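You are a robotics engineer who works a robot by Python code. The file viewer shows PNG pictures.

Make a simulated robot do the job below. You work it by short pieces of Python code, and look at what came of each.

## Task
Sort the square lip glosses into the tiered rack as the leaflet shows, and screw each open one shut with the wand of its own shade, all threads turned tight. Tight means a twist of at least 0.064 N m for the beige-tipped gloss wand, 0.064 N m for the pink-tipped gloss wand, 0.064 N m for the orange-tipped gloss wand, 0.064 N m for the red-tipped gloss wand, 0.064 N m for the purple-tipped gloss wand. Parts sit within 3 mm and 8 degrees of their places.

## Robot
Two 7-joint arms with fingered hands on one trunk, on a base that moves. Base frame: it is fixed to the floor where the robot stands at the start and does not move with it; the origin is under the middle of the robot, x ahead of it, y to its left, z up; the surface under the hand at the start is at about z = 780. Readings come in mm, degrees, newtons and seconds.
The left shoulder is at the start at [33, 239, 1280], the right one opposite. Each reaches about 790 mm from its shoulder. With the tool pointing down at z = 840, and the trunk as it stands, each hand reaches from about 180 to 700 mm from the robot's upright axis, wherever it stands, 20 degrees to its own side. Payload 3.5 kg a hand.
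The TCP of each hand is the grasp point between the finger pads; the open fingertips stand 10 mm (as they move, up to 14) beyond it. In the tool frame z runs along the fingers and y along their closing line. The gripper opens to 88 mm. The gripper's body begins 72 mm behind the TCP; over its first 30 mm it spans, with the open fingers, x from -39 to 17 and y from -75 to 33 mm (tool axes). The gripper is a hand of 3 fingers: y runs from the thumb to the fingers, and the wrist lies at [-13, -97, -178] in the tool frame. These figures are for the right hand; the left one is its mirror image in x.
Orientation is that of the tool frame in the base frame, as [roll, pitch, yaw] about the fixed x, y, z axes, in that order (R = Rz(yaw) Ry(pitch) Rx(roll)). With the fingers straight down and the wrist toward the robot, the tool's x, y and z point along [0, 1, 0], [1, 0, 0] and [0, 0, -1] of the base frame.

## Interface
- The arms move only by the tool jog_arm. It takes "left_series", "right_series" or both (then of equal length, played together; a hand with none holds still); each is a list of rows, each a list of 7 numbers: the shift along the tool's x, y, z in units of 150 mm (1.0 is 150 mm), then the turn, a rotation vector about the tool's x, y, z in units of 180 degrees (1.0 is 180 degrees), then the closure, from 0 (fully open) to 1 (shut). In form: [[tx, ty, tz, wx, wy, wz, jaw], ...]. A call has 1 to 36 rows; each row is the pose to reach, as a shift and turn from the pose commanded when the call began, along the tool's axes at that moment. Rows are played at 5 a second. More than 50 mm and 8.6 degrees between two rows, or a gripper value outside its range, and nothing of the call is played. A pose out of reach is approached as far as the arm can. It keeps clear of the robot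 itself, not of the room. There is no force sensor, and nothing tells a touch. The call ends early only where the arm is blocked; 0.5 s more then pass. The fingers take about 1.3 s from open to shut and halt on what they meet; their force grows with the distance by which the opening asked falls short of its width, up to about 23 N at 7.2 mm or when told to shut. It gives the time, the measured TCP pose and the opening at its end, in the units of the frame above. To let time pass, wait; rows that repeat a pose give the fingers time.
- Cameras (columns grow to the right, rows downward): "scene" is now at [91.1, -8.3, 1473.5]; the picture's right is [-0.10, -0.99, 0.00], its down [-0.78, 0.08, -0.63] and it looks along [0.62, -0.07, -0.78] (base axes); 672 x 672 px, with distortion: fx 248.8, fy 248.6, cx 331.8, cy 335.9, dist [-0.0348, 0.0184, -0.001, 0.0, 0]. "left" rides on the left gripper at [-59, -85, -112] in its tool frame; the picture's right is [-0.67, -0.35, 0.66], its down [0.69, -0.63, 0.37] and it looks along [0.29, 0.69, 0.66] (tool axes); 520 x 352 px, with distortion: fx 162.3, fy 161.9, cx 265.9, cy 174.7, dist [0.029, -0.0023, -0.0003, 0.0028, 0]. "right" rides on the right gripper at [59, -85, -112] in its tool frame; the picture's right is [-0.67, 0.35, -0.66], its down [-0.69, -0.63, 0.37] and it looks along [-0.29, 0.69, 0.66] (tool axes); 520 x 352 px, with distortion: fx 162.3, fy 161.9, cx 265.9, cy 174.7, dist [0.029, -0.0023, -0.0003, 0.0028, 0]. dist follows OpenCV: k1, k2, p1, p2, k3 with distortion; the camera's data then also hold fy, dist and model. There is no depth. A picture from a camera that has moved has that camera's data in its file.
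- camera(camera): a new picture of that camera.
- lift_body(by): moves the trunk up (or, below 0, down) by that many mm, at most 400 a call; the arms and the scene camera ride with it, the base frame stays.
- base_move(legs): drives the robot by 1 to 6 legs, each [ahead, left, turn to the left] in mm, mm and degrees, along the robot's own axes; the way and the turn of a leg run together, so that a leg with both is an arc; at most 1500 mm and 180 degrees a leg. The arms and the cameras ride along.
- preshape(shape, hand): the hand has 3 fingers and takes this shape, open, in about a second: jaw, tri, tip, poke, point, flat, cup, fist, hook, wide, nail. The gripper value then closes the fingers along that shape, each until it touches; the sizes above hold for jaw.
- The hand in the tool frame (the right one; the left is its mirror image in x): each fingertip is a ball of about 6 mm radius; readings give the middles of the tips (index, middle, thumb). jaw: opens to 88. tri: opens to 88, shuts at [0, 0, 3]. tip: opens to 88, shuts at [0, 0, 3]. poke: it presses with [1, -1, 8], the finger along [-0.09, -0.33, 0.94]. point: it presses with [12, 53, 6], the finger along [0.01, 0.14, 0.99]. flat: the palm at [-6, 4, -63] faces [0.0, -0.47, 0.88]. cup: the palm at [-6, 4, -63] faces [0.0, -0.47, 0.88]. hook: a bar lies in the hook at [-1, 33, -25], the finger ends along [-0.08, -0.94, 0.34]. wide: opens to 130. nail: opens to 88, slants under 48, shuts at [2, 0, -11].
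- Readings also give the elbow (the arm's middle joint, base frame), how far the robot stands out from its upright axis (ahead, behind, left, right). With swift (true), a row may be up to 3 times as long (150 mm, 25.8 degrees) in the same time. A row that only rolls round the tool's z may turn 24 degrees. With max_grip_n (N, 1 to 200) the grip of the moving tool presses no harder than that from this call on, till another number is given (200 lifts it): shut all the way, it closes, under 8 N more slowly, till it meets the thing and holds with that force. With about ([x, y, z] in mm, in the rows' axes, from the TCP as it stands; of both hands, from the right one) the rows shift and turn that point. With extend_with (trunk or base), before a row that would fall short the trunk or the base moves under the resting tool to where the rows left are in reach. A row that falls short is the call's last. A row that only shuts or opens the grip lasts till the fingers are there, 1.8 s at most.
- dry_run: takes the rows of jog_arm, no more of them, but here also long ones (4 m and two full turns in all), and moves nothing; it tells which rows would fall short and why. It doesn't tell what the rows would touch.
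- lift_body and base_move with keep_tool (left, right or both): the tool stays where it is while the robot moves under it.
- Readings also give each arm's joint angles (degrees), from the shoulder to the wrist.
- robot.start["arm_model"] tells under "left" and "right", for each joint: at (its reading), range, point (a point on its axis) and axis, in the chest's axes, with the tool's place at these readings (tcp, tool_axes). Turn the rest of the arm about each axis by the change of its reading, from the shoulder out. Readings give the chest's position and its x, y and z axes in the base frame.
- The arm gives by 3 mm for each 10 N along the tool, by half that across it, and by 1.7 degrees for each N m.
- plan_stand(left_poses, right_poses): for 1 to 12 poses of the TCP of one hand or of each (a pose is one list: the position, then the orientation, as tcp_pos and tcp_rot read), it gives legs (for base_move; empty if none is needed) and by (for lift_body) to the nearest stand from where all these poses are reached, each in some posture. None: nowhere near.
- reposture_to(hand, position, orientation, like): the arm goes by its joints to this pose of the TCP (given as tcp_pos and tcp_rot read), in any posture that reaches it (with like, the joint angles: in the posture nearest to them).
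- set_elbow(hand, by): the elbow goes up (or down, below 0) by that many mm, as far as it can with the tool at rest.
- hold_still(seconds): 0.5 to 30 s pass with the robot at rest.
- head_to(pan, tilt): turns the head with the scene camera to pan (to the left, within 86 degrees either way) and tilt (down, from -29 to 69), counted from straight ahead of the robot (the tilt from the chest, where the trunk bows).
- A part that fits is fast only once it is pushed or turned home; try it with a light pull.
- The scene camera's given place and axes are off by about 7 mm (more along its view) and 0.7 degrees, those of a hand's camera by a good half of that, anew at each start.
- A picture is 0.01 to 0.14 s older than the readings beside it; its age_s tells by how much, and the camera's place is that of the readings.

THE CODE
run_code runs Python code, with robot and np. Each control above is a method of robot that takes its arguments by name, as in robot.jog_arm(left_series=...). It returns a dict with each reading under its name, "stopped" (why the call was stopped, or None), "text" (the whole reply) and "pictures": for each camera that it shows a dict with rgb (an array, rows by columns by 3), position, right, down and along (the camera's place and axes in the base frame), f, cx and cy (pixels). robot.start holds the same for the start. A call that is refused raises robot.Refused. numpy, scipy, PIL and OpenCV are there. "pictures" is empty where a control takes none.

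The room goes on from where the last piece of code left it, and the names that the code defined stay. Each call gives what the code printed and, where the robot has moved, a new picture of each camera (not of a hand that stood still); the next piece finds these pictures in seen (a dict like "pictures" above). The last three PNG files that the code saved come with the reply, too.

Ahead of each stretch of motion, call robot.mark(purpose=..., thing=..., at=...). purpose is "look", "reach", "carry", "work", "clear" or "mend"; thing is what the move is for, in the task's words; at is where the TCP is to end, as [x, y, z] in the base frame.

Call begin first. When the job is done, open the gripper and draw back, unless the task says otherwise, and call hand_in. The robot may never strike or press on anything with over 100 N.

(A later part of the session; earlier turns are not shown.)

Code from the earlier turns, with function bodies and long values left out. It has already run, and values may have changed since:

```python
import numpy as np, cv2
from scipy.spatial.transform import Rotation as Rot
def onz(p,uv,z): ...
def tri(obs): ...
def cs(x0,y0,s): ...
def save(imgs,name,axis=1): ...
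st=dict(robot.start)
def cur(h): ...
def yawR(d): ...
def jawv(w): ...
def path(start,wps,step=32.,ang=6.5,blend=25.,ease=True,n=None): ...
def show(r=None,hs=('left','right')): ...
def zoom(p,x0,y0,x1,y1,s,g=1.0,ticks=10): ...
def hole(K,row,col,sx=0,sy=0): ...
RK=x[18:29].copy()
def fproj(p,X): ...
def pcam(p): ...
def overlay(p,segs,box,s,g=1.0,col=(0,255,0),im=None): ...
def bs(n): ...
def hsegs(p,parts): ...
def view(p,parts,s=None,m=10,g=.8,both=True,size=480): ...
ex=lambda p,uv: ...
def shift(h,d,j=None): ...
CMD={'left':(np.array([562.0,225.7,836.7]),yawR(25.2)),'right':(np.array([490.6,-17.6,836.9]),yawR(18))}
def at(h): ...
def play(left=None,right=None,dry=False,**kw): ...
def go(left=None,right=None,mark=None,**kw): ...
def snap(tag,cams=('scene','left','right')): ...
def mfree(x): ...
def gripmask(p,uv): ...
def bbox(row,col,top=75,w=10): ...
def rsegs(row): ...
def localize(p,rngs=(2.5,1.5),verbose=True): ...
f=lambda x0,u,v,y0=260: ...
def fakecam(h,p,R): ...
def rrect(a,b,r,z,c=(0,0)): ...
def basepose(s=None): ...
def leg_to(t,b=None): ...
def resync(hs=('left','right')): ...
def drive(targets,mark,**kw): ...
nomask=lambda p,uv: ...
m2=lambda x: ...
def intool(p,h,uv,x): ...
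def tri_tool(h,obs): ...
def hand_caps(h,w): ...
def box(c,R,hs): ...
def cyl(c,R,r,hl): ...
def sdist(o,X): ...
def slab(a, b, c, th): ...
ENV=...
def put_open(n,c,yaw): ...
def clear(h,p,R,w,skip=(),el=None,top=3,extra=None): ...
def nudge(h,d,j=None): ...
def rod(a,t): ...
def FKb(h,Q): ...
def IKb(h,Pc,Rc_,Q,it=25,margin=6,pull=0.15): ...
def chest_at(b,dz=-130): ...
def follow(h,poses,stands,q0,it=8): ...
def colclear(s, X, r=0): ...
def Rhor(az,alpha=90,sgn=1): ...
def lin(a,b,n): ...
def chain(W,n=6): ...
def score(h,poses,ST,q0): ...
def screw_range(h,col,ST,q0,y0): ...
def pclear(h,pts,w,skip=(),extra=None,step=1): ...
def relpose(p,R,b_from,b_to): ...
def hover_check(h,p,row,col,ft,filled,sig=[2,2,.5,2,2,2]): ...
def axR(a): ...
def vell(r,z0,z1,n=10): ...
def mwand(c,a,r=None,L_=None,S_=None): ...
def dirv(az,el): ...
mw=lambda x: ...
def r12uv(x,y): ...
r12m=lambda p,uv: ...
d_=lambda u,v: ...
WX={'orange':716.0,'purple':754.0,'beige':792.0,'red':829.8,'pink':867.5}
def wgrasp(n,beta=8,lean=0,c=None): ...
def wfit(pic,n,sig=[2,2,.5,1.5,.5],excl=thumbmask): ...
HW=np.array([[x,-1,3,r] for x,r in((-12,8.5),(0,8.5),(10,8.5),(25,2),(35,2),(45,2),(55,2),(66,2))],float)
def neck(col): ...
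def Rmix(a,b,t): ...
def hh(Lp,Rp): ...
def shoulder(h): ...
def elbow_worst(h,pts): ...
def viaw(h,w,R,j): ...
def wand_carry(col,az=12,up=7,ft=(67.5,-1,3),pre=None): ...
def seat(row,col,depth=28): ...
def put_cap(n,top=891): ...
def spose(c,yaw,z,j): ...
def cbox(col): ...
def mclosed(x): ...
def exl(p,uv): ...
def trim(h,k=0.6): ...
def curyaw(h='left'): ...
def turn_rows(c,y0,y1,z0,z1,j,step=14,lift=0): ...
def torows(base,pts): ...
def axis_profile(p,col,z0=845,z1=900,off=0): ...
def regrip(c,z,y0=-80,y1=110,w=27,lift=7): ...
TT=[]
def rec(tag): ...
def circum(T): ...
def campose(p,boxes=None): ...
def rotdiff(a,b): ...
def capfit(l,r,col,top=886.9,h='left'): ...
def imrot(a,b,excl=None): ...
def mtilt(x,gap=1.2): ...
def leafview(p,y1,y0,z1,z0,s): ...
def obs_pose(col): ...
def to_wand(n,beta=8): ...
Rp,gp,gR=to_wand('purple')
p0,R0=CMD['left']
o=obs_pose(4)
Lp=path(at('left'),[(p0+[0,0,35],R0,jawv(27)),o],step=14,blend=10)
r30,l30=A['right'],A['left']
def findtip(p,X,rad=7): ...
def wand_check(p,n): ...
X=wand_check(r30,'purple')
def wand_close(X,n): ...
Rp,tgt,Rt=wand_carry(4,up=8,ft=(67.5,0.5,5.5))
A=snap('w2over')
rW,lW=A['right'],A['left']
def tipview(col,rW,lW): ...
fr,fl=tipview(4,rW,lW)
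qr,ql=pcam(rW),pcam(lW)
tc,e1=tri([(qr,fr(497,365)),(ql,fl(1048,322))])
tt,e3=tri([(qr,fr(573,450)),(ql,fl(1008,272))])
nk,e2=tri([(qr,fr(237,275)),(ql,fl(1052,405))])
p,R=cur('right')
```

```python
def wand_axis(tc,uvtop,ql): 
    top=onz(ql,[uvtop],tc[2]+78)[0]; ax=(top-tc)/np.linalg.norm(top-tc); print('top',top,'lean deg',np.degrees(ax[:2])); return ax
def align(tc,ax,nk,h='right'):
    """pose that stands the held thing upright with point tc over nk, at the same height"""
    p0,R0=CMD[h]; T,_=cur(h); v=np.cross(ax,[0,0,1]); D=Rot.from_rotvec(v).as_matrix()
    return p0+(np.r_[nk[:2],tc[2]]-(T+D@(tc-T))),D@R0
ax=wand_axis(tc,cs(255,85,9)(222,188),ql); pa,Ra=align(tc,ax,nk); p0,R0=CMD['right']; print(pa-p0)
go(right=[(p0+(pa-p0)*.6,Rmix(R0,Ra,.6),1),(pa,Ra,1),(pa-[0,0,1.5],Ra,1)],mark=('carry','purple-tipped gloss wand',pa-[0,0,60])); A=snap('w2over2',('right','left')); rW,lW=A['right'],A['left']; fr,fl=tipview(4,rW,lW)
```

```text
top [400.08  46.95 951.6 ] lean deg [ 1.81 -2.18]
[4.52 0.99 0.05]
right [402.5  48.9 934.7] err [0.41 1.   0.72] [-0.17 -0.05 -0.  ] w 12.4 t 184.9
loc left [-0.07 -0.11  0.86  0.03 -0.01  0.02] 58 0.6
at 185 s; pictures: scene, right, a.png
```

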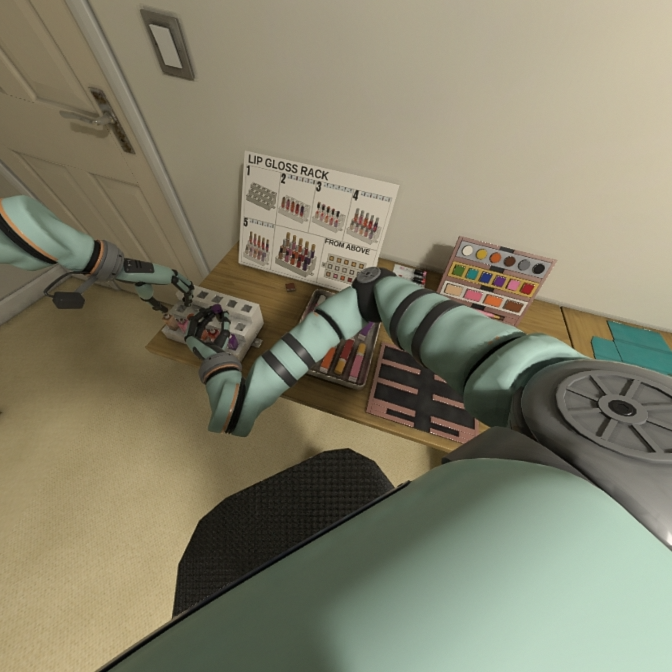

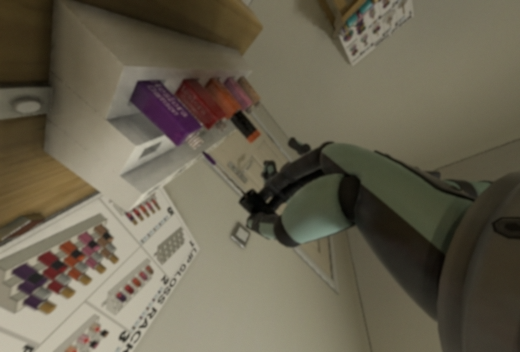

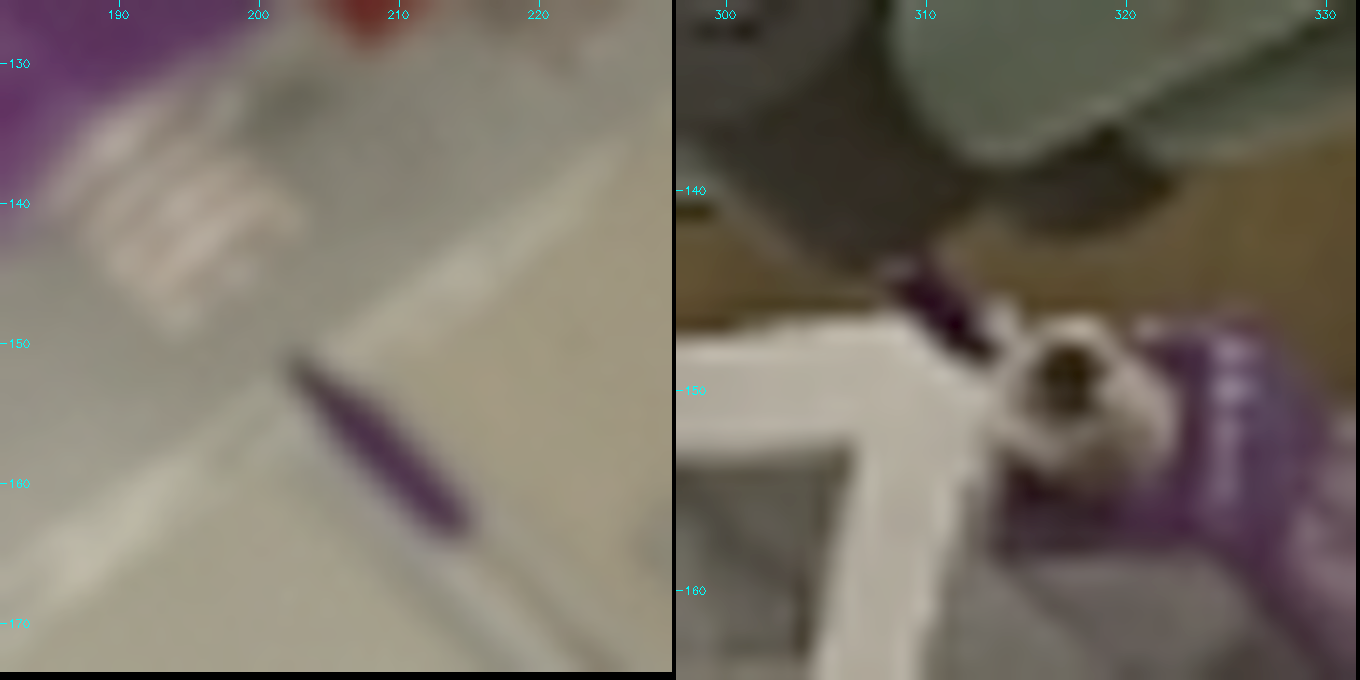

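```python
qr,ql=pcam(rW),pcam(lW)
te,e1=tri([(qr,fr(288,358)),(ql,fl(1000,360))]); tc,e3=tri([(qr,fr(382,448)),(ql,fl(945,312))]); nk,e2=tri([(qr,fr(242,272)),(ql,fl(1062,374))]); print('end',te-nk,e1,'centre',tc-nk,e3,nk,e2)
def feed(n,d,gap):
    p0,R0=CMD['right']; tot=gap+52+1.0; zs=[1.5,gap+1,gap+6,gap+14,gap+25,gap+37,gap+46,tot-2,tot]
    print(pclear('right',[(p0+d-[0,0,z],R0,1) for z in zs],15,skip=['o_'+n]))
    go(right=[(p0+d-[0,0,z],R0,1) for z in zs],mark=('carry',n+'-tipped gloss wand')); a=snap(n+'down',('right','left')); print(st['right_fingertips'])
    save([zoom(a['right'],190,150,290,250,7,.6),zoom(a['left'],280,110,360,190,9,.7)],'a.png'); return a
d=-np.r_[((te+tc)/2-nk)[:2],0]; assert np.abs(d).max()<3
A=feed('purple',d,te[2]-nk[2])
```

```text
end [2.44 0.83 4.45] [array([ 0. , -0.5]), array([-0.2, -0.2])] centre [ 2.66  1.08 11.47] [array([ 0. , -0.1]), array([-0.1, -0. ])] [403.43  47.55 860.43] [array([ 0. , -0.1]), array([-0.1, -0. ])]
(8, (16.2, 'o_red', 'idx0'))
right [399.9  46.2 876.7] err [ 0.36 -0.74  0.17] [-0.17 -0.05 -0.  ] w 12.7 t 187.0
[[5.2, 12.2, 2.7], [-8.9, 12.3, 3.1], [1.7, -13.2, 2.4]]
at 187 s; pictures: scene, right, a.png
```

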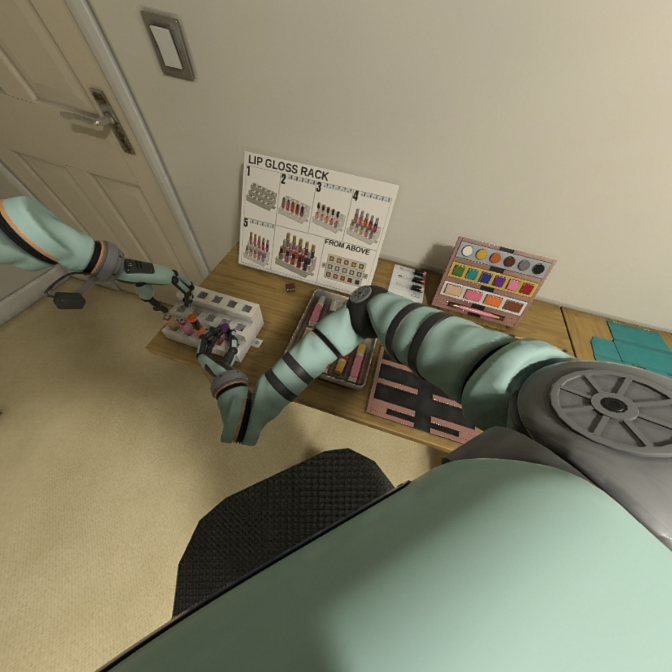

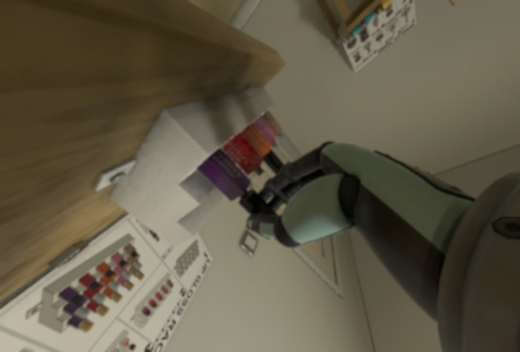

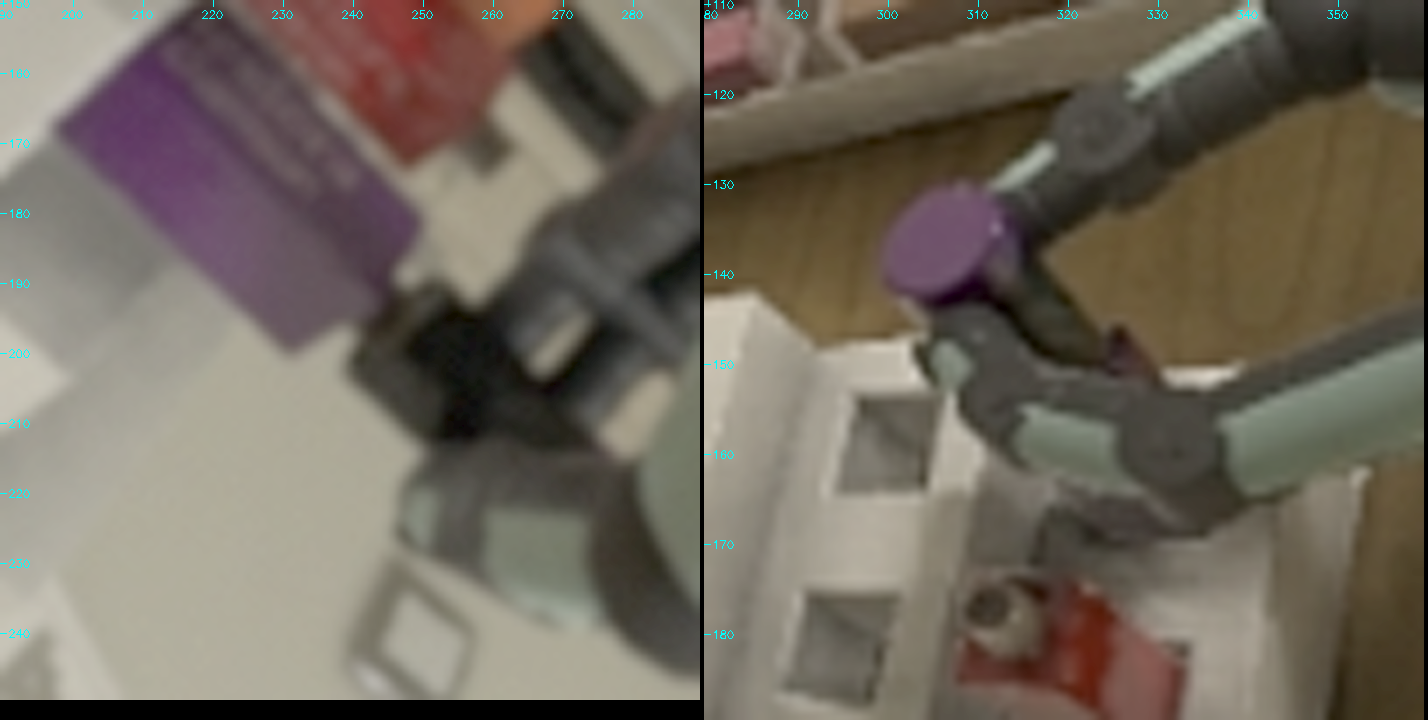

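```python
import inspect
names=['go','play','path','spose','turn_rows','regrip','rec','imrot','circum','axis_profile','to_wand','obs_pose','wand_check','wand_close','wand_carry','tipview','wand_axis','align','feed','put_cap','put_open','clear','pclear','hh','snap','show','cur','at','jawv','yawR','Rhor','Rmix','viaw','drive','score','chain','screw_range','follow','elbow_worst','colclear','chest_at','box','cyl','seat','neck','hole','nudge','trim','resync','zoom','save','view','tv','cs']
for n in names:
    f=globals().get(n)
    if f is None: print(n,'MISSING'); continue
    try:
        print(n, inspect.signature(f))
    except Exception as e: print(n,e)
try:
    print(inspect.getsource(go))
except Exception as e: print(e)
show()
print(list(ENV.keys()))
```

```text
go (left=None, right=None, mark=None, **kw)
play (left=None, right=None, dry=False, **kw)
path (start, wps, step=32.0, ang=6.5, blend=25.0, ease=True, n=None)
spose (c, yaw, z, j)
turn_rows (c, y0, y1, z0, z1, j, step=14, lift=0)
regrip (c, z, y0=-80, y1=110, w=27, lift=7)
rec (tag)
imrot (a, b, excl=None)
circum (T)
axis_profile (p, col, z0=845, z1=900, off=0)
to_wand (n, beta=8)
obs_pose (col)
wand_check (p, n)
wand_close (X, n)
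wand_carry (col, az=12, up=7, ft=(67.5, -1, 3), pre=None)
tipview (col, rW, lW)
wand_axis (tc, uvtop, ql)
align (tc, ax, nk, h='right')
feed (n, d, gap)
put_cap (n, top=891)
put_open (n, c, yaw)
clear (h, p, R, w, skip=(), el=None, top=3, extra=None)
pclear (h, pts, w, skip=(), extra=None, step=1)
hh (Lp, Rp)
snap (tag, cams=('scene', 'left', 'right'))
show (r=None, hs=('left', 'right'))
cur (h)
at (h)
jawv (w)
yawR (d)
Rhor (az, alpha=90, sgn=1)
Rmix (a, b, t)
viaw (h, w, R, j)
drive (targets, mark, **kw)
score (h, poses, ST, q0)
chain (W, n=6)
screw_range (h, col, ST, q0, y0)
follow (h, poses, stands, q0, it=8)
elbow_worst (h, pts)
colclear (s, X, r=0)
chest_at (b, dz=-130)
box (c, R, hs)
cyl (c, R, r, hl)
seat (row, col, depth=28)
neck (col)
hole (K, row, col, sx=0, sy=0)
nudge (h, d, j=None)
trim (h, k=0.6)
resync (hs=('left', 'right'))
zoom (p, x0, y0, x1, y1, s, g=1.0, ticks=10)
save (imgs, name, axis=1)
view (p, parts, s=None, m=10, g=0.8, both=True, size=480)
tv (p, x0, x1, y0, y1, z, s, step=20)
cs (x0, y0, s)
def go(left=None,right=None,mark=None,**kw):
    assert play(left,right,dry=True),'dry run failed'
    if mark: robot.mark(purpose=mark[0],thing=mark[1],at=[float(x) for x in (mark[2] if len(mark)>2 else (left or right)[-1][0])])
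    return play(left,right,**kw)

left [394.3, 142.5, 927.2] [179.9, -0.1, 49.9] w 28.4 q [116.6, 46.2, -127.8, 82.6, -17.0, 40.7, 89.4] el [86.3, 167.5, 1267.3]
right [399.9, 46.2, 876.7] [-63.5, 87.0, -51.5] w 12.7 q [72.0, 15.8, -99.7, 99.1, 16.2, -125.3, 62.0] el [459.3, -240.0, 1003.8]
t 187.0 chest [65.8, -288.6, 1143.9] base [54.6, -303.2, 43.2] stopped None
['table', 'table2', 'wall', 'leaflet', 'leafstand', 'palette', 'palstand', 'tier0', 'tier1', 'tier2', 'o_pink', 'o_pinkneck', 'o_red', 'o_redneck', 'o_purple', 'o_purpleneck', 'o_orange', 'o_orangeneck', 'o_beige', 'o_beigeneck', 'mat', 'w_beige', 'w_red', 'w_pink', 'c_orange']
at 187 s; pictures: none, as the robot has not moved
```

```python
put_cap('purple')
p0,R0=CMD['right']; j=jawv(26)
Rp=[(p0,R0,j)]+path((p0,R0,j),[(p0+R0@[-3,0,-68],R0,j)],step=22)
c=np.array([403.3,48.2]); jl=jawv(27)
Lp=[at('left')]*2+path(at('left'),[spose(c+[0,55],15,935,jl),spose(c,92,918,jl),spose(c,104,905,jl)],step=30,ang=6.8)
print(len(Lp),len(Rp),hh(Lp,Rp),pclear('left',Lp,27),pclear('right',Rp,26,skip=['c_purple']))
print(play(Lp,Rp,dry=True))
# screw range check
for y in (110,104,-80):
    print(y,play(Lp[::3]+[spose(c,104,887,jl)]+[spose(c,yy,887,jl) for yy in np.linspace(104,y,8)],None,dry=True))
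```

```text
30 6 (50, 29) (29, (9.6, 'c_purple', 'idx0')) (0, (10.8, 'o_purpleneck', 'idx0'))
True
110 True
104 True
-80 True
at 187 s; pictures: scene
```

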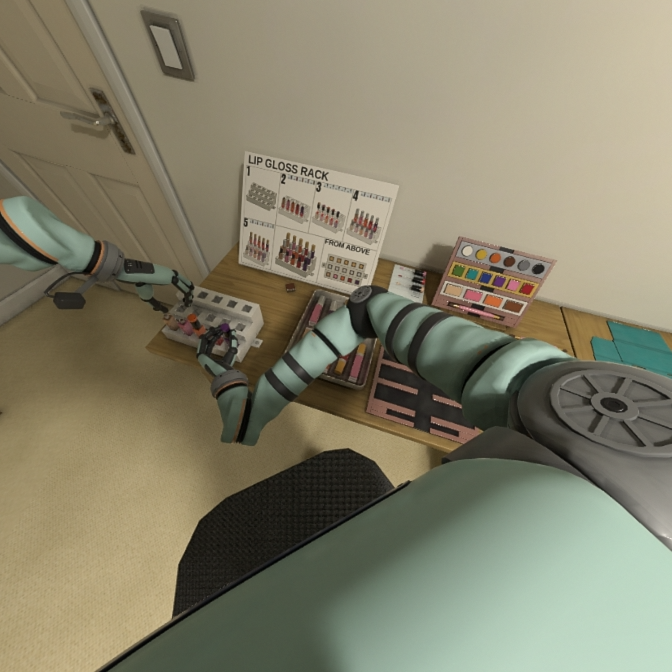

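```python
go(Lp,Rp,mark=('reach','purple-tipped gloss wand'))
a=snap('pu_over',('left','right'))
save([axis_profile(a['right'],4),zoom(a['left'],220,130,360,260,5,.7)],'a.png'); show()
```

```text
left [402.8  46.2 905.8] err [-0.5 -2.   0.8] [ 0.15 -0.17 -0.2 ] w 26.3 t 194.9
right [334.4  32.3 877.2] err [ 1.45 -0.59 -0.76] [-0.02  0.07 -0.  ] w 23.3 t 194.9
left [402.8, 46.2, 905.8] [179.9, 0.2, -166.2] w 26.3 q [130.6, 9.6, -128.6, 85.8, 133.0, -81.2, 168.4] el [211.8, 10.4, 1285.3]
right [334.4, 32.3, 877.2] [-63.5, 87.2, -51.5] w 23.3 q [65.4, 7.9, -97.5, 99.4, 16.2, -135.3, 60.5] el [420.8, -235.3, 971.7]
t 194.9 chest [66.9, -291.1, 1144.1] base [54.6, -303.2, 43.2] stopped None
at 195 s; pictures: scene, right, left, a.png
```

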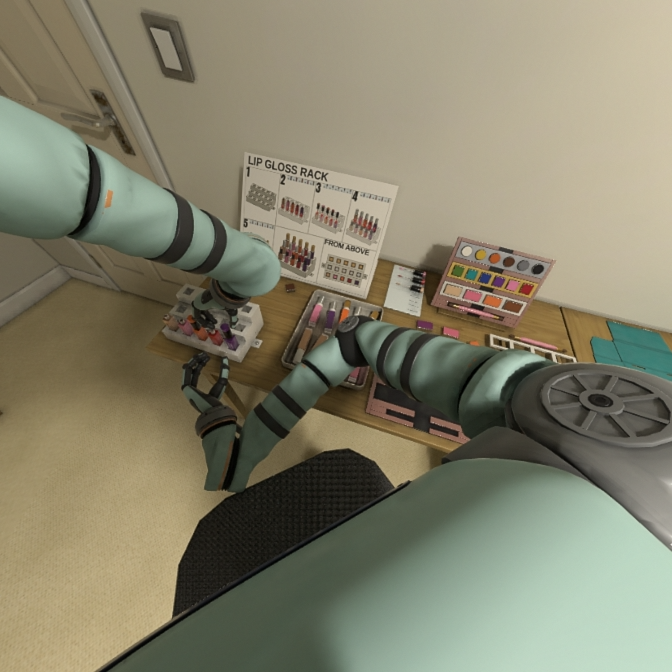

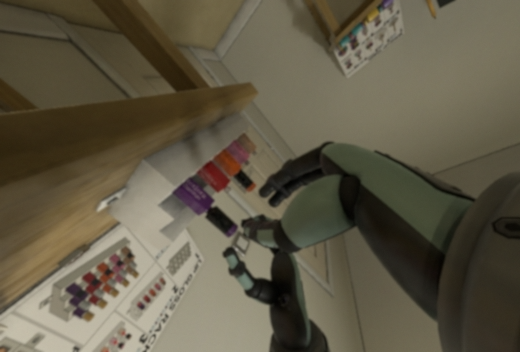

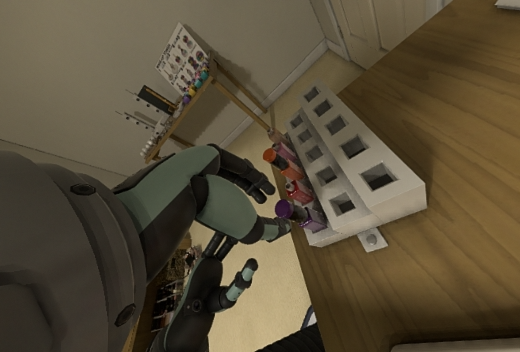

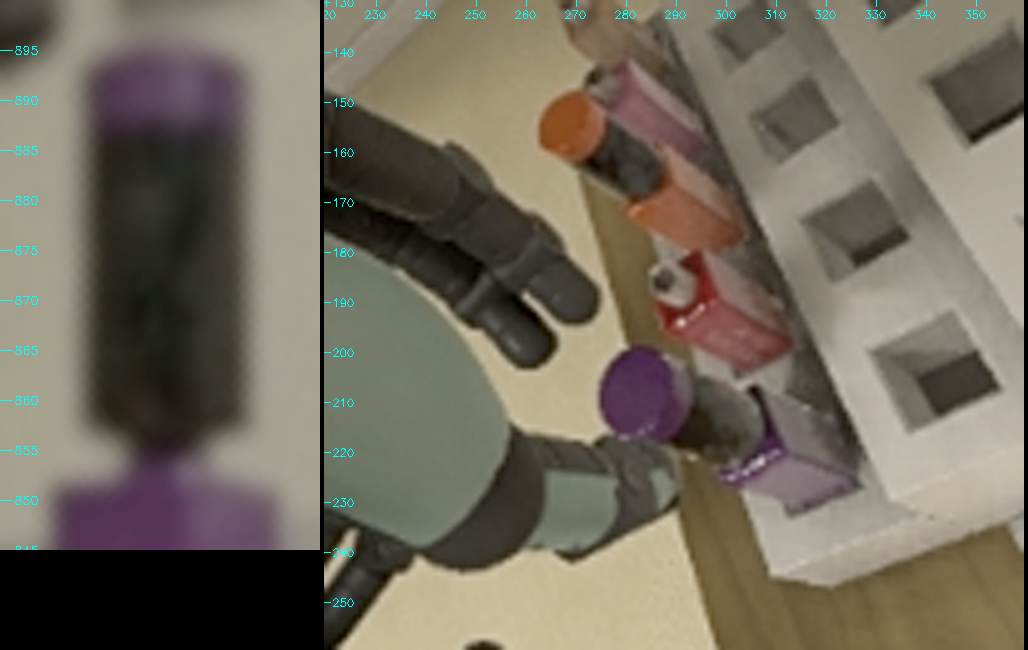

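```python
p=a['left']; p['boxes']=[cbox(k) for k in range(5)]; localize(p); p['boxes']=[]
X=onz(pcam(p),[[282.3,208.4]],891.2)[0]; T,R=cur('left'); print(X, 'tool', R.T@(X-T))
X2=onz(pcam(p),[[269.2,154.5]],887)[0]; print('orange',X2)
```

```text
loc left [ 1.05 -0.88 -0.15 -0.02  0.06  0.  ] 133 0.65
[404.06  47.71 891.2 ] tool [-1.54  1.14 14.61]
orange [403.81 126.81 887.  ]
at 195 s; pictures: none, as the robot has not moved
```

```python
c=np.array([404.0,49.3]); jl=jawv(27)
Lp=[spose(c,107,897,jl),spose(c,110,890,jl),spose(c,110,887.3,jl),spose(c,110,887.3,1.)]
go(Lp,mark=('reach','purple-tipped gloss wand'),max_grip_n=12); print(st['left_fingertips'],circum(st['left_fingertips']))
assert 10<st['left_grip_width']<19
go(turn_rows(c,110,-80,887.3,885.5,1.),mark=('work','purple-tipped gloss wand'))
rec('pu1'); print(circum(st['left_fingertips']))
save([axis_profile(TT[-1][1]['right'],4),zoom(TT[-1][1]['left'],220,130,360,260,5,.7)],'a.png')
```

```text
left [403.7  49.2 887.2] err [-0.3 -0.1 -0.1] [0.09 0.03 0.1 ] w 9.3 t 196.8
[[-5.7, 13.0, 3.1], [8.7, 9.2, 2.4], [-0.3, -13.7, 2.9]] (array([-1.4, -0. ]), 13.7)
Traceback (most recent call last):
  File "code97", line 4, in <module>
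    assert 10<st['left_grip_width']<19
           ^^^^^^^^^^^^^^^^^^^^^^^^^^^
AssertionError
at 197 s; pictures: scene, left
```

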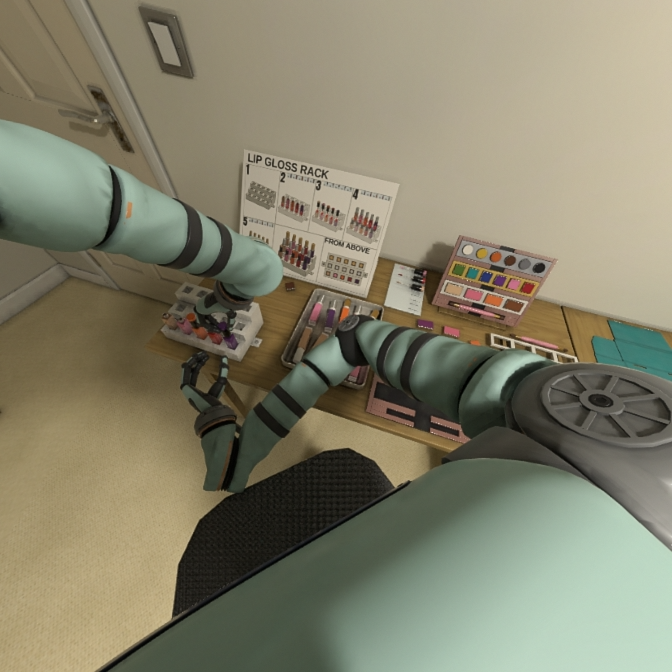

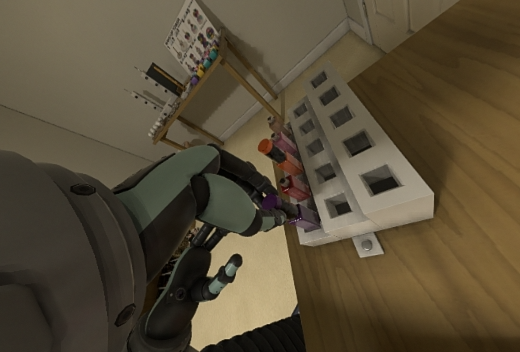

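```python
go(turn_rows(c,110,-80,887.3,885.5,1.),mark=('work','purple-tipped gloss wand'))
rec('pu1'); print(circum(st['left_fingertips']))
save([axis_profile(TT[-1][1]['right'],4),zoom(TT[-1][1]['left'],220,130,360,260,5,.7)],'a.png')
```

```text
left [403.5  49.2 885.8] err [-0.5 -0.1  0.3] [-0.08 -0.12 -0.2 ] w 6.7 t 200.9
   tips [[-6.8, 14.0, 2.8], [9.7, 7.3, 3.0], [0.3, -10.7, 3.4]] q [114.6, 28.2, -129.8, 72.1, -16.2, 63.3, 52.2]
(array([-2.1,  2. ]), 12.9)
at 201 s; pictures: scene, left, a.png
```

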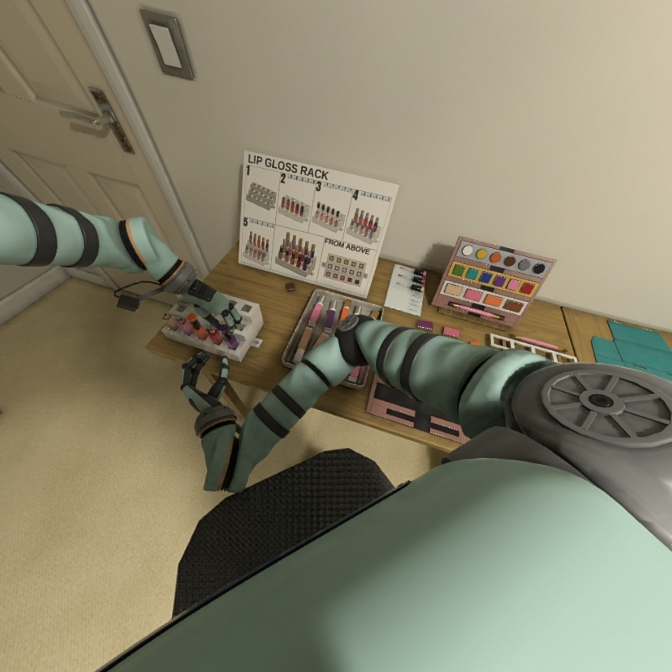

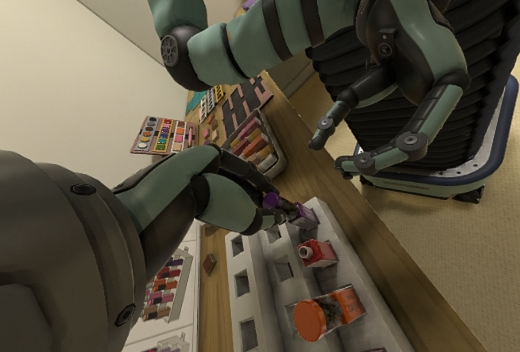

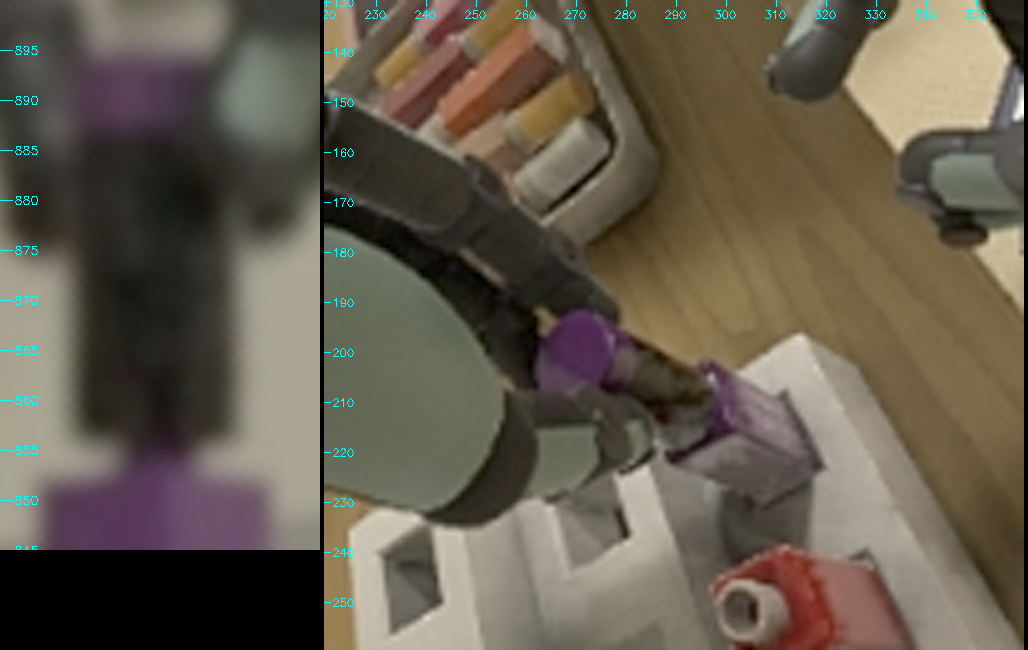

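```python
robot.mark(purpose='work',thing='purple-tipped gloss wand',at=[404.,49.3,884.])
G_=regrip(c,886.0)
go(G_[:1]); rec('pu1o'); print('baseline',imrot(TT[-2][1]['left'],TT[-1][1]['left']))
c=np.array([404.0,48.8]); G_=regrip(c,886.0)
go(G_[1:]+[spose(c,110,886,1.)]); print(st['left_fingertips'],circum(st['left_fingertips']))
go(turn_rows(c,110,-80,886,884.1,1.))
rec('pu2'); print(circum(st['left_fingertips']))
save([axis_profile(TT[-1][1]['right'],4),zoom(TT[-1][1]['left'],220,130,360,260,5,.7)],'a.png')
```

```text
left [403.7  47.5 886.5] err [-0.3 -1.8  1. ] [ 0.02 -0.1  -0.  ] w 27.6 t 202.7
   tips [[-6.1, 19.0, 3.4], [9.4, 18.9, 3.0], [1.1, -19.5, 1.7]] q [114.7, 28.1, -129.8, 72.3, -16.0, 63.0, 52.5]
baseline (array([ 0.41, -1.15,  0.27]), array([ 0.02, -0.04,  0.08]), 218, array([0.01, 0.01, 0.01]))
left [404.3  47.1 886.1] err [ 0.3 -1.7  0.1] [ 0.03 -0.09 -0.1 ] w 14.1 t 207.0
[[-5.0, 11.3, 2.9], [9.6, 8.4, 3.2], [0.8, -14.4, 1.9]] (array([ 0.1, -1. ]), 13.4)
left [402.5  46.1 885.1] err [-1.5 -2.7  1. ] [ 0.1   0.02 -0.  ] w 11.7 t 211.0
   tips [[-5.5, 9.4, 2.3], [10.2, 7.6, 2.4], [0.2, -12.9, 2.8]] q [114.4, 28.1, -129.5, 72.5, -16.4, 62.4, 52.9]
(array([ 1.3, -0.7]), 12.2)
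at 211 s; pictures: scene, left, a.png
```

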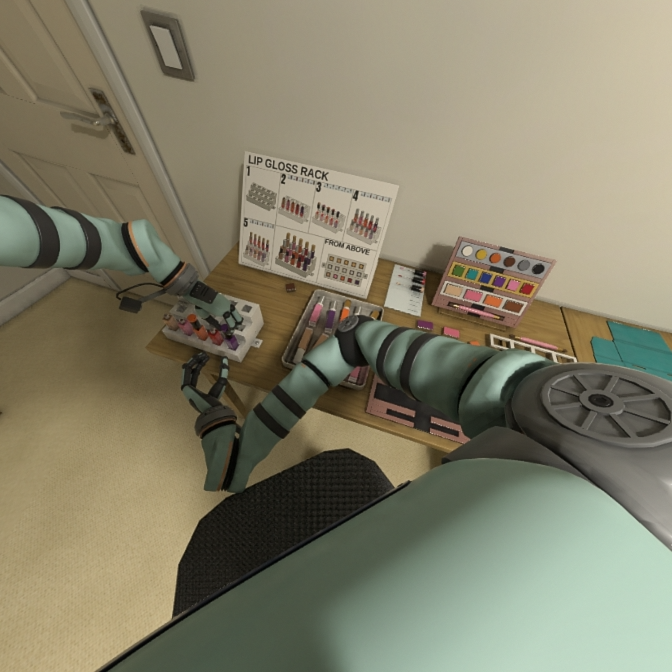

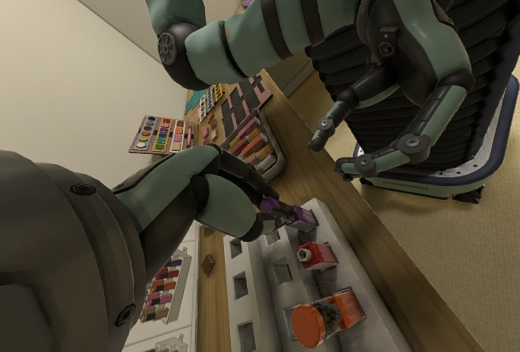

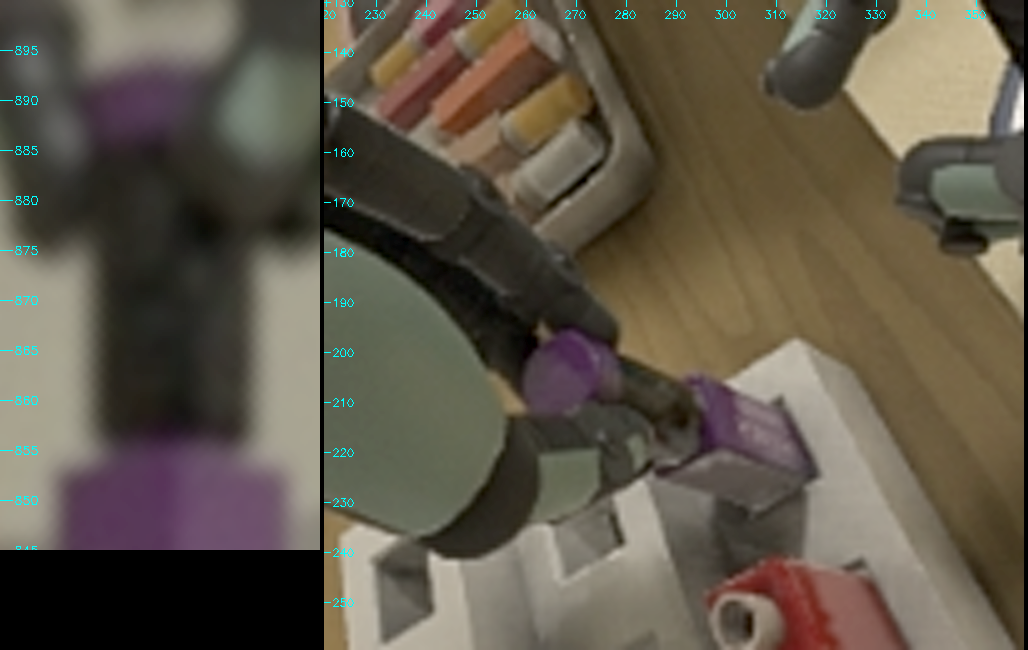

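```python
c=np.array([404.0,49.6]); G_=regrip(c,884.0)
go(G_+[spose(c,110,884,1.)],mark=('work','purple-tipped gloss wand')); print(st['left_fingertips'],circum(st['left_fingertips']))
go(turn_rows(c,110,-70,884,882,1.))
rec('pu3'); print(circum(st['left_fingertips']))
save([axis_profile(TT[-1][1]['right'],4),zoom(TT[-1][1]['left'],220,130,360,260,5,.7)],'a.png')
```

```text
left [404.1  48.2 885. ] err [ 0.1 -1.4  1. ] [-0.03 -0.22 -0.  ] w 8.4 t 216.1
[[-5.4, 10.5, 4.4], [8.9, 10.1, 2.6], [-0.7, -13.6, 3.0]] (array([ 1.4, -0.7]), 13.1)
left [403.2  48.3 884.4] err [-0.8 -1.3  2.4] [-0.09 -0.03 -0.  ] w 4.6 t 219.9
   tips [[-6.1, 9.8, 5.5], [8.8, 9.1, 3.1], [-2.1, -12.3, 2.8]] q [115.6, 30.3, -130.7, 77.5, -10.1, 52.8, 60.6]
(array([ 0.9, -0.3]), 12.3)
at 220 s; pictures: scene, left, a.png
```

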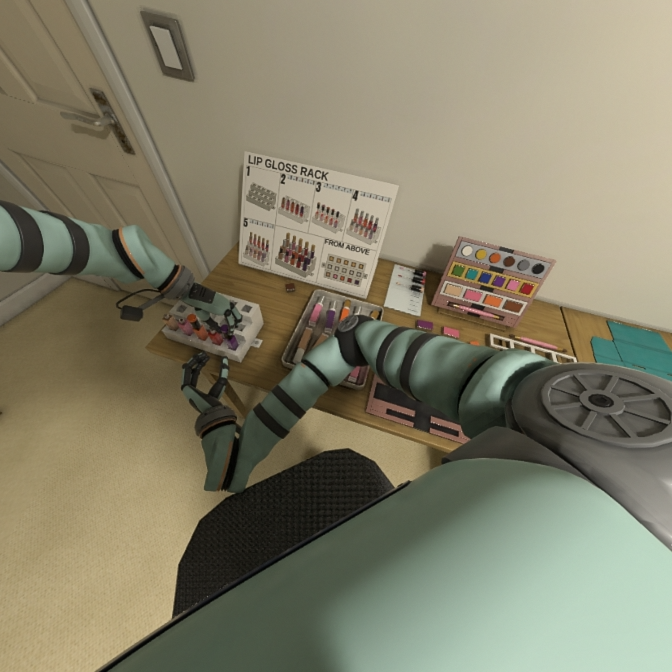

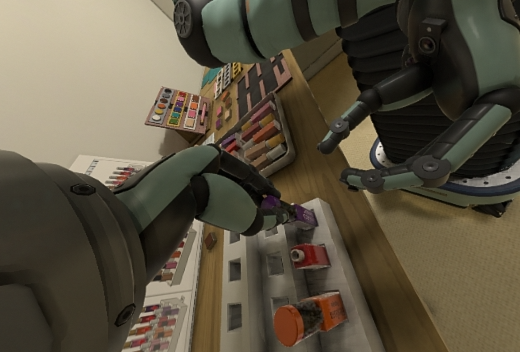

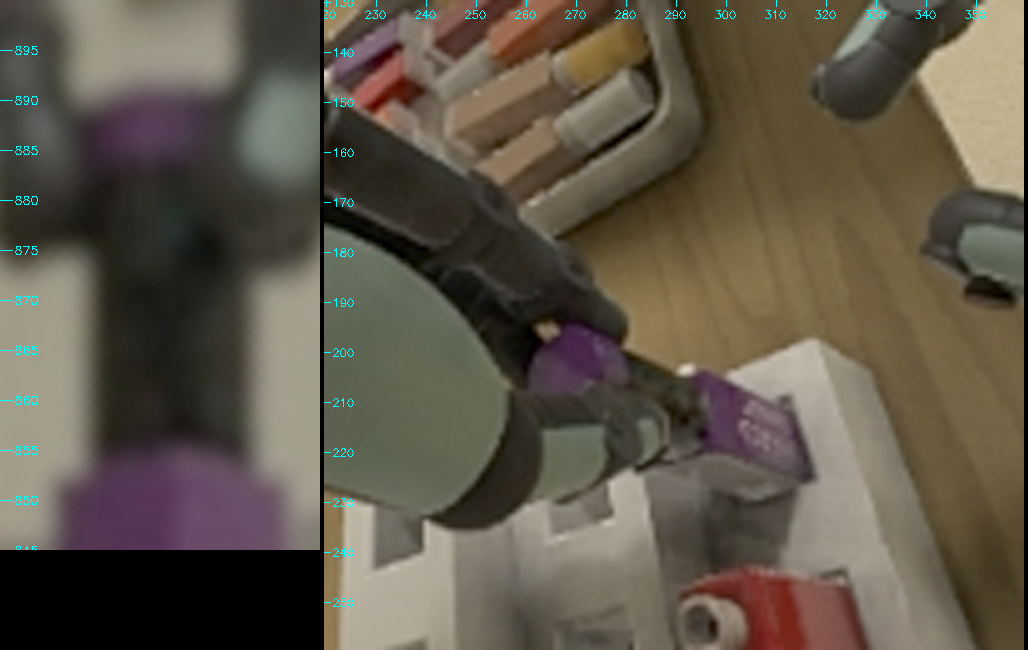

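```python
def tighten(c2,tag,y0=-32,y1=-68,z=881.0,w=24):
    ys=curyaw(); j=jawv(w); p0=CMD['left'][0]
    n=max(1,int(np.ceil(abs(y0-ys)/8)))
    rows=[spose(p0,ys,p0[2],j)]+[spose(p0[:2]+(c2-p0[:2])*t,ys+(y0-ys)*t,p0[2]+(z-p0[2])*t,j) for t in np.arange(1,n+1)/n]+[spose(c2,y0,z,1.)]
    go(rows,mark=('work',tag),max_grip_n=200); print(st['left_fingertips'],circum(st['left_fingertips']))
    n=int(np.ceil(abs(y1-y0)/6.5)); go([spose(c2,y,z,1.) for y in np.linspace(y0,y1,n+1)[1:]]); rec(tag); print(circum(st['left_fingertips']))
print(curyaw())
c2=np.array([405.0,50.2]); tighten(c2,'purple-tipped gloss wand')
save([axis_profile(TT[-1][1]['right'],4),zoom(TT[-1][1]['left'],220,130,360,260,5,.7)],'a.png')
```

```text
-70.0
left [402.9  49.7 881.5] err [-2.1 -0.5  0.5] [0.11 0.17 0.1 ] w 11.1 t 223.4
[[-5.2, 11.1, 2.8], [9.7, 8.1, 3.8], [-0.3, -16.6, 2.5]] (array([-0.1, -2.3]), 14.3)
left [404.3  50.1 880.2] err [-0.7 -0.1 -0.8] [-0.06 -0.13  0.1 ] w 8.5 t 225.2
   tips [[-5.9, 11.4, 2.7], [10.0, 5.7, 2.1], [-4.7, -12.4, 2.0]] q [115.5, 30.9, -130.4, 78.5, -9.6, 50.4, 62.7]
(array([-1.1, -0.3]), 12.6)
at 225 s; pictures: scene, left, a.png
```

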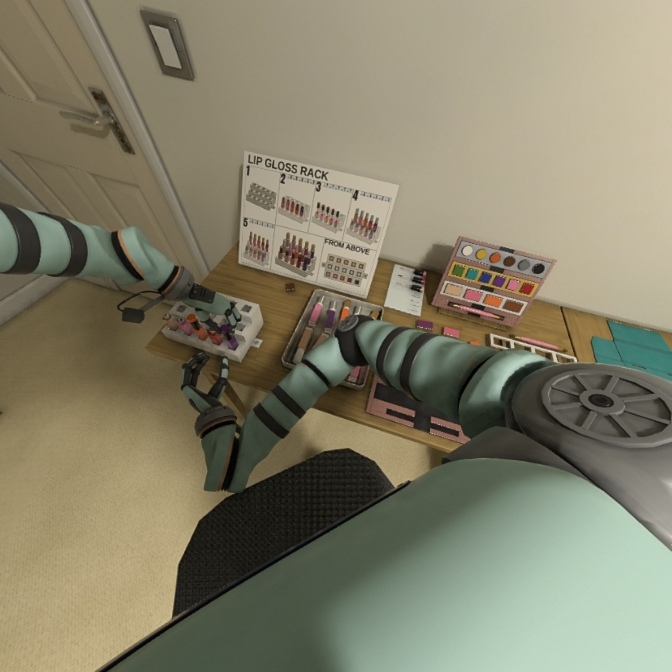

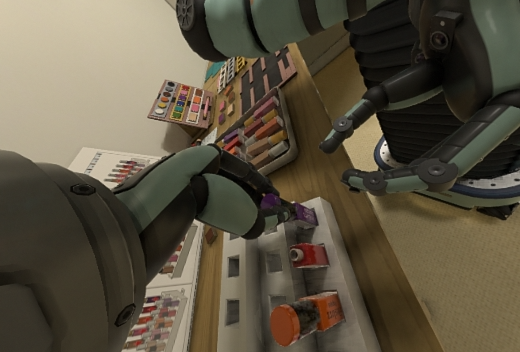

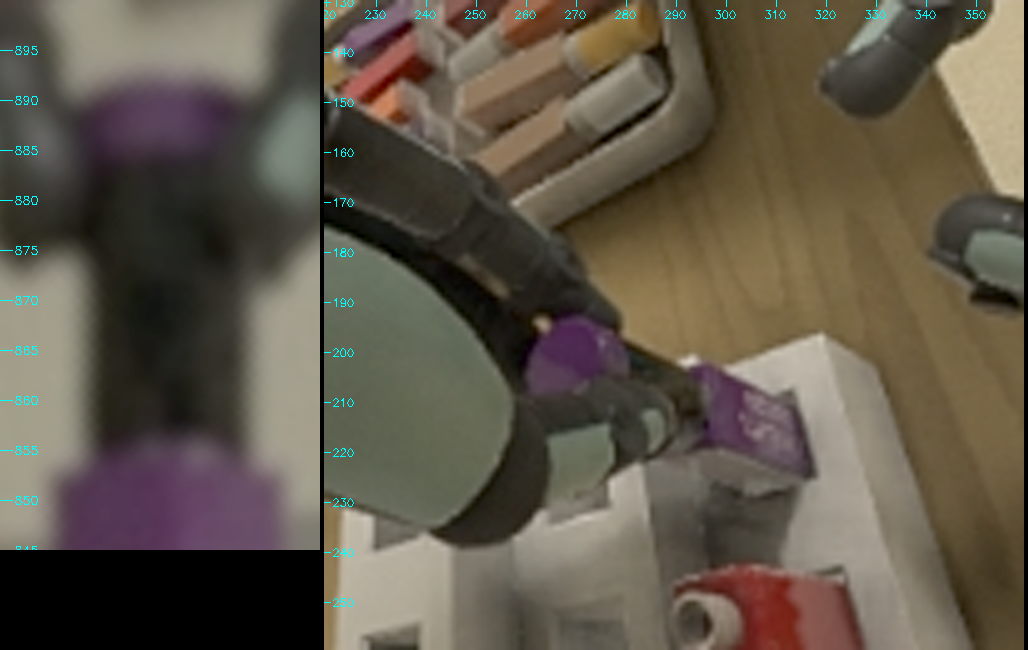

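```python
p0,R0=CMD['left']
go([(p0,R0,jawv(27))],mark=('clear','purple-tipped gloss wand')); rec('pu_open'); print(imrot(TT[-2][1]['left'],TT[-1][1]['left']))
a=TT[-1][1]; x=capfit(a['left'],None,4); print(seat(0,4))
save([axis_profile(a['right'],4),zoom(a['left'],250,170,330,250,8,.7),overlay(a['left'],hsegs(a['left'],mclosed(x))+rsegs(0),(250,170,330,250),8,.7)],'a.png')
```

```text
left [403.9  49.7 880.2] err [-1.1 -0.5 -0.8] [-0. -0.  0.] w 26.1 t 226.3
   tips [[-5.1, 20.3, 2.8], [10.2, 19.0, 2.8], [-1.6, -21.0, 3.1]] q [115.5, 30.7, -130.5, 78.3, -9.7, 50.7, 62.8]
(array([ 0.04, -0.19,  0.35]), array([ 0.01,  0.15, -0.11]), 282, array([0.01, 0.01, 0.01]))
[402.02  49.71 785.81   0.77 402.68  48.96   5.31] sd [0.49 0.35 1.   2.06 1.31 0.95 1.85] n [39] rms 0.86
cap in tool [-1.41  0.23  0.  ] top 889.6
[402.84  48.54 785.93]
at 226 s; pictures: scene, left, a.png
```

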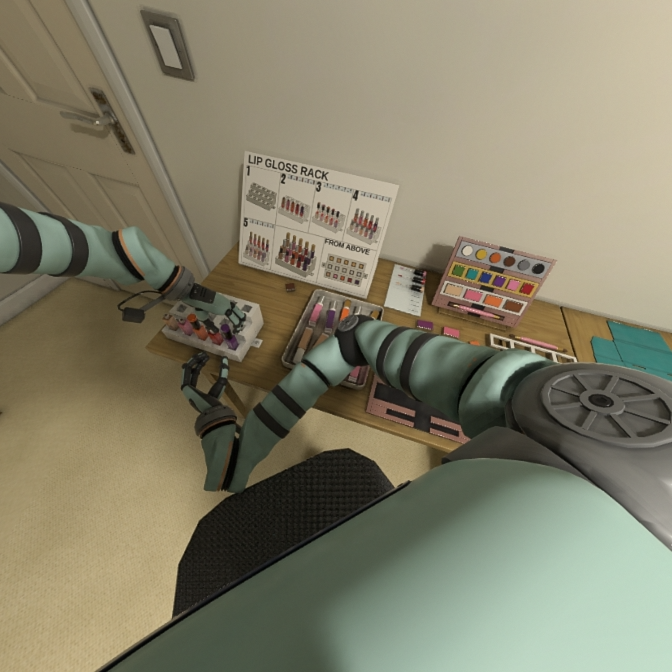

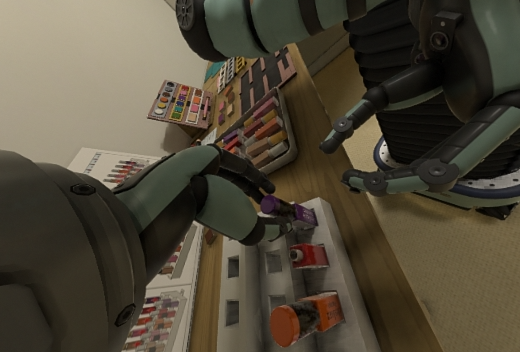

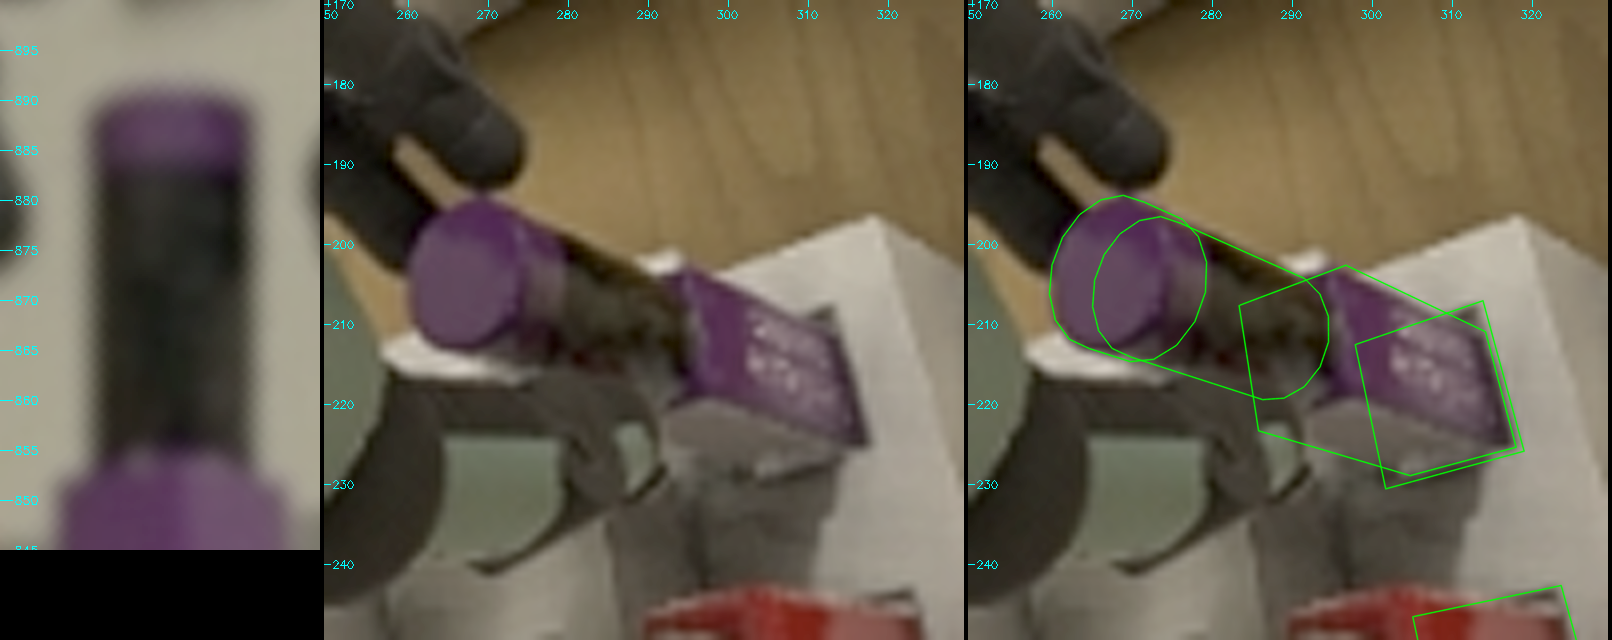

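```python
def tipstate():
    T=np.array(st['left_fingertips'])[:,:2]; cc_,r=circum(T); d=T-cc_; return dict(thumb_x=T[2,0],c=cc_,r=r,ang=np.degrees(np.arctan2(d[:,0],np.abs(d[:,1]))).round())
c2=np.array([404.6,50.0]); j=jawv(25); z=881.0
rows=[spose(c2,y,z,j) for y in np.linspace(-68,-28,6)[1:]]+[spose(c2,-28,z,1.)]
go(rows,mark=('work','purple-tipped gloss wand'),max_grip_n=200); print(tipstate())
go([spose(c2,y,z,1.) for y in np.linspace(-28,-70,8)[1:]]); rec('pu5'); print(tipstate())
save([axis_profile(TT[-1][1]['right'],4),zoom(TT[-1][1]['left'],220,130,360,260,5,.7)],'a.png')
```

```text
left [403.3  49.5 881.8] err [-1.3 -0.5  0.8] [ 0.14  0.04 -0.1 ] w 8.3 t 228.8
{'thumb_x': np.float64(-0.3), 'c': array([ 0. , -0.3]), 'r': 12.6, 'ang': array([-22.,  46.,  -1.])}
left [404.5  49.7 881. ] err [-0.1 -0.3  0. ] [ 0.07 -0.19  0.5 ] w 5.7 t 230.6
   tips [[-5.2, 12.6, 4.1], [7.9, 4.5, 2.0], [-6.7, -11.0, 2.3]] q [114.9, 30.7, -129.8, 77.6, -11.1, 51.9, 61.9]
{'thumb_x': np.float64(-6.7), 'c': array([-3.5,  0.6]), 'r': 12.1, 'ang': array([ -8.,  71., -15.])}
at 231 s; pictures: scene, left, a.png
```

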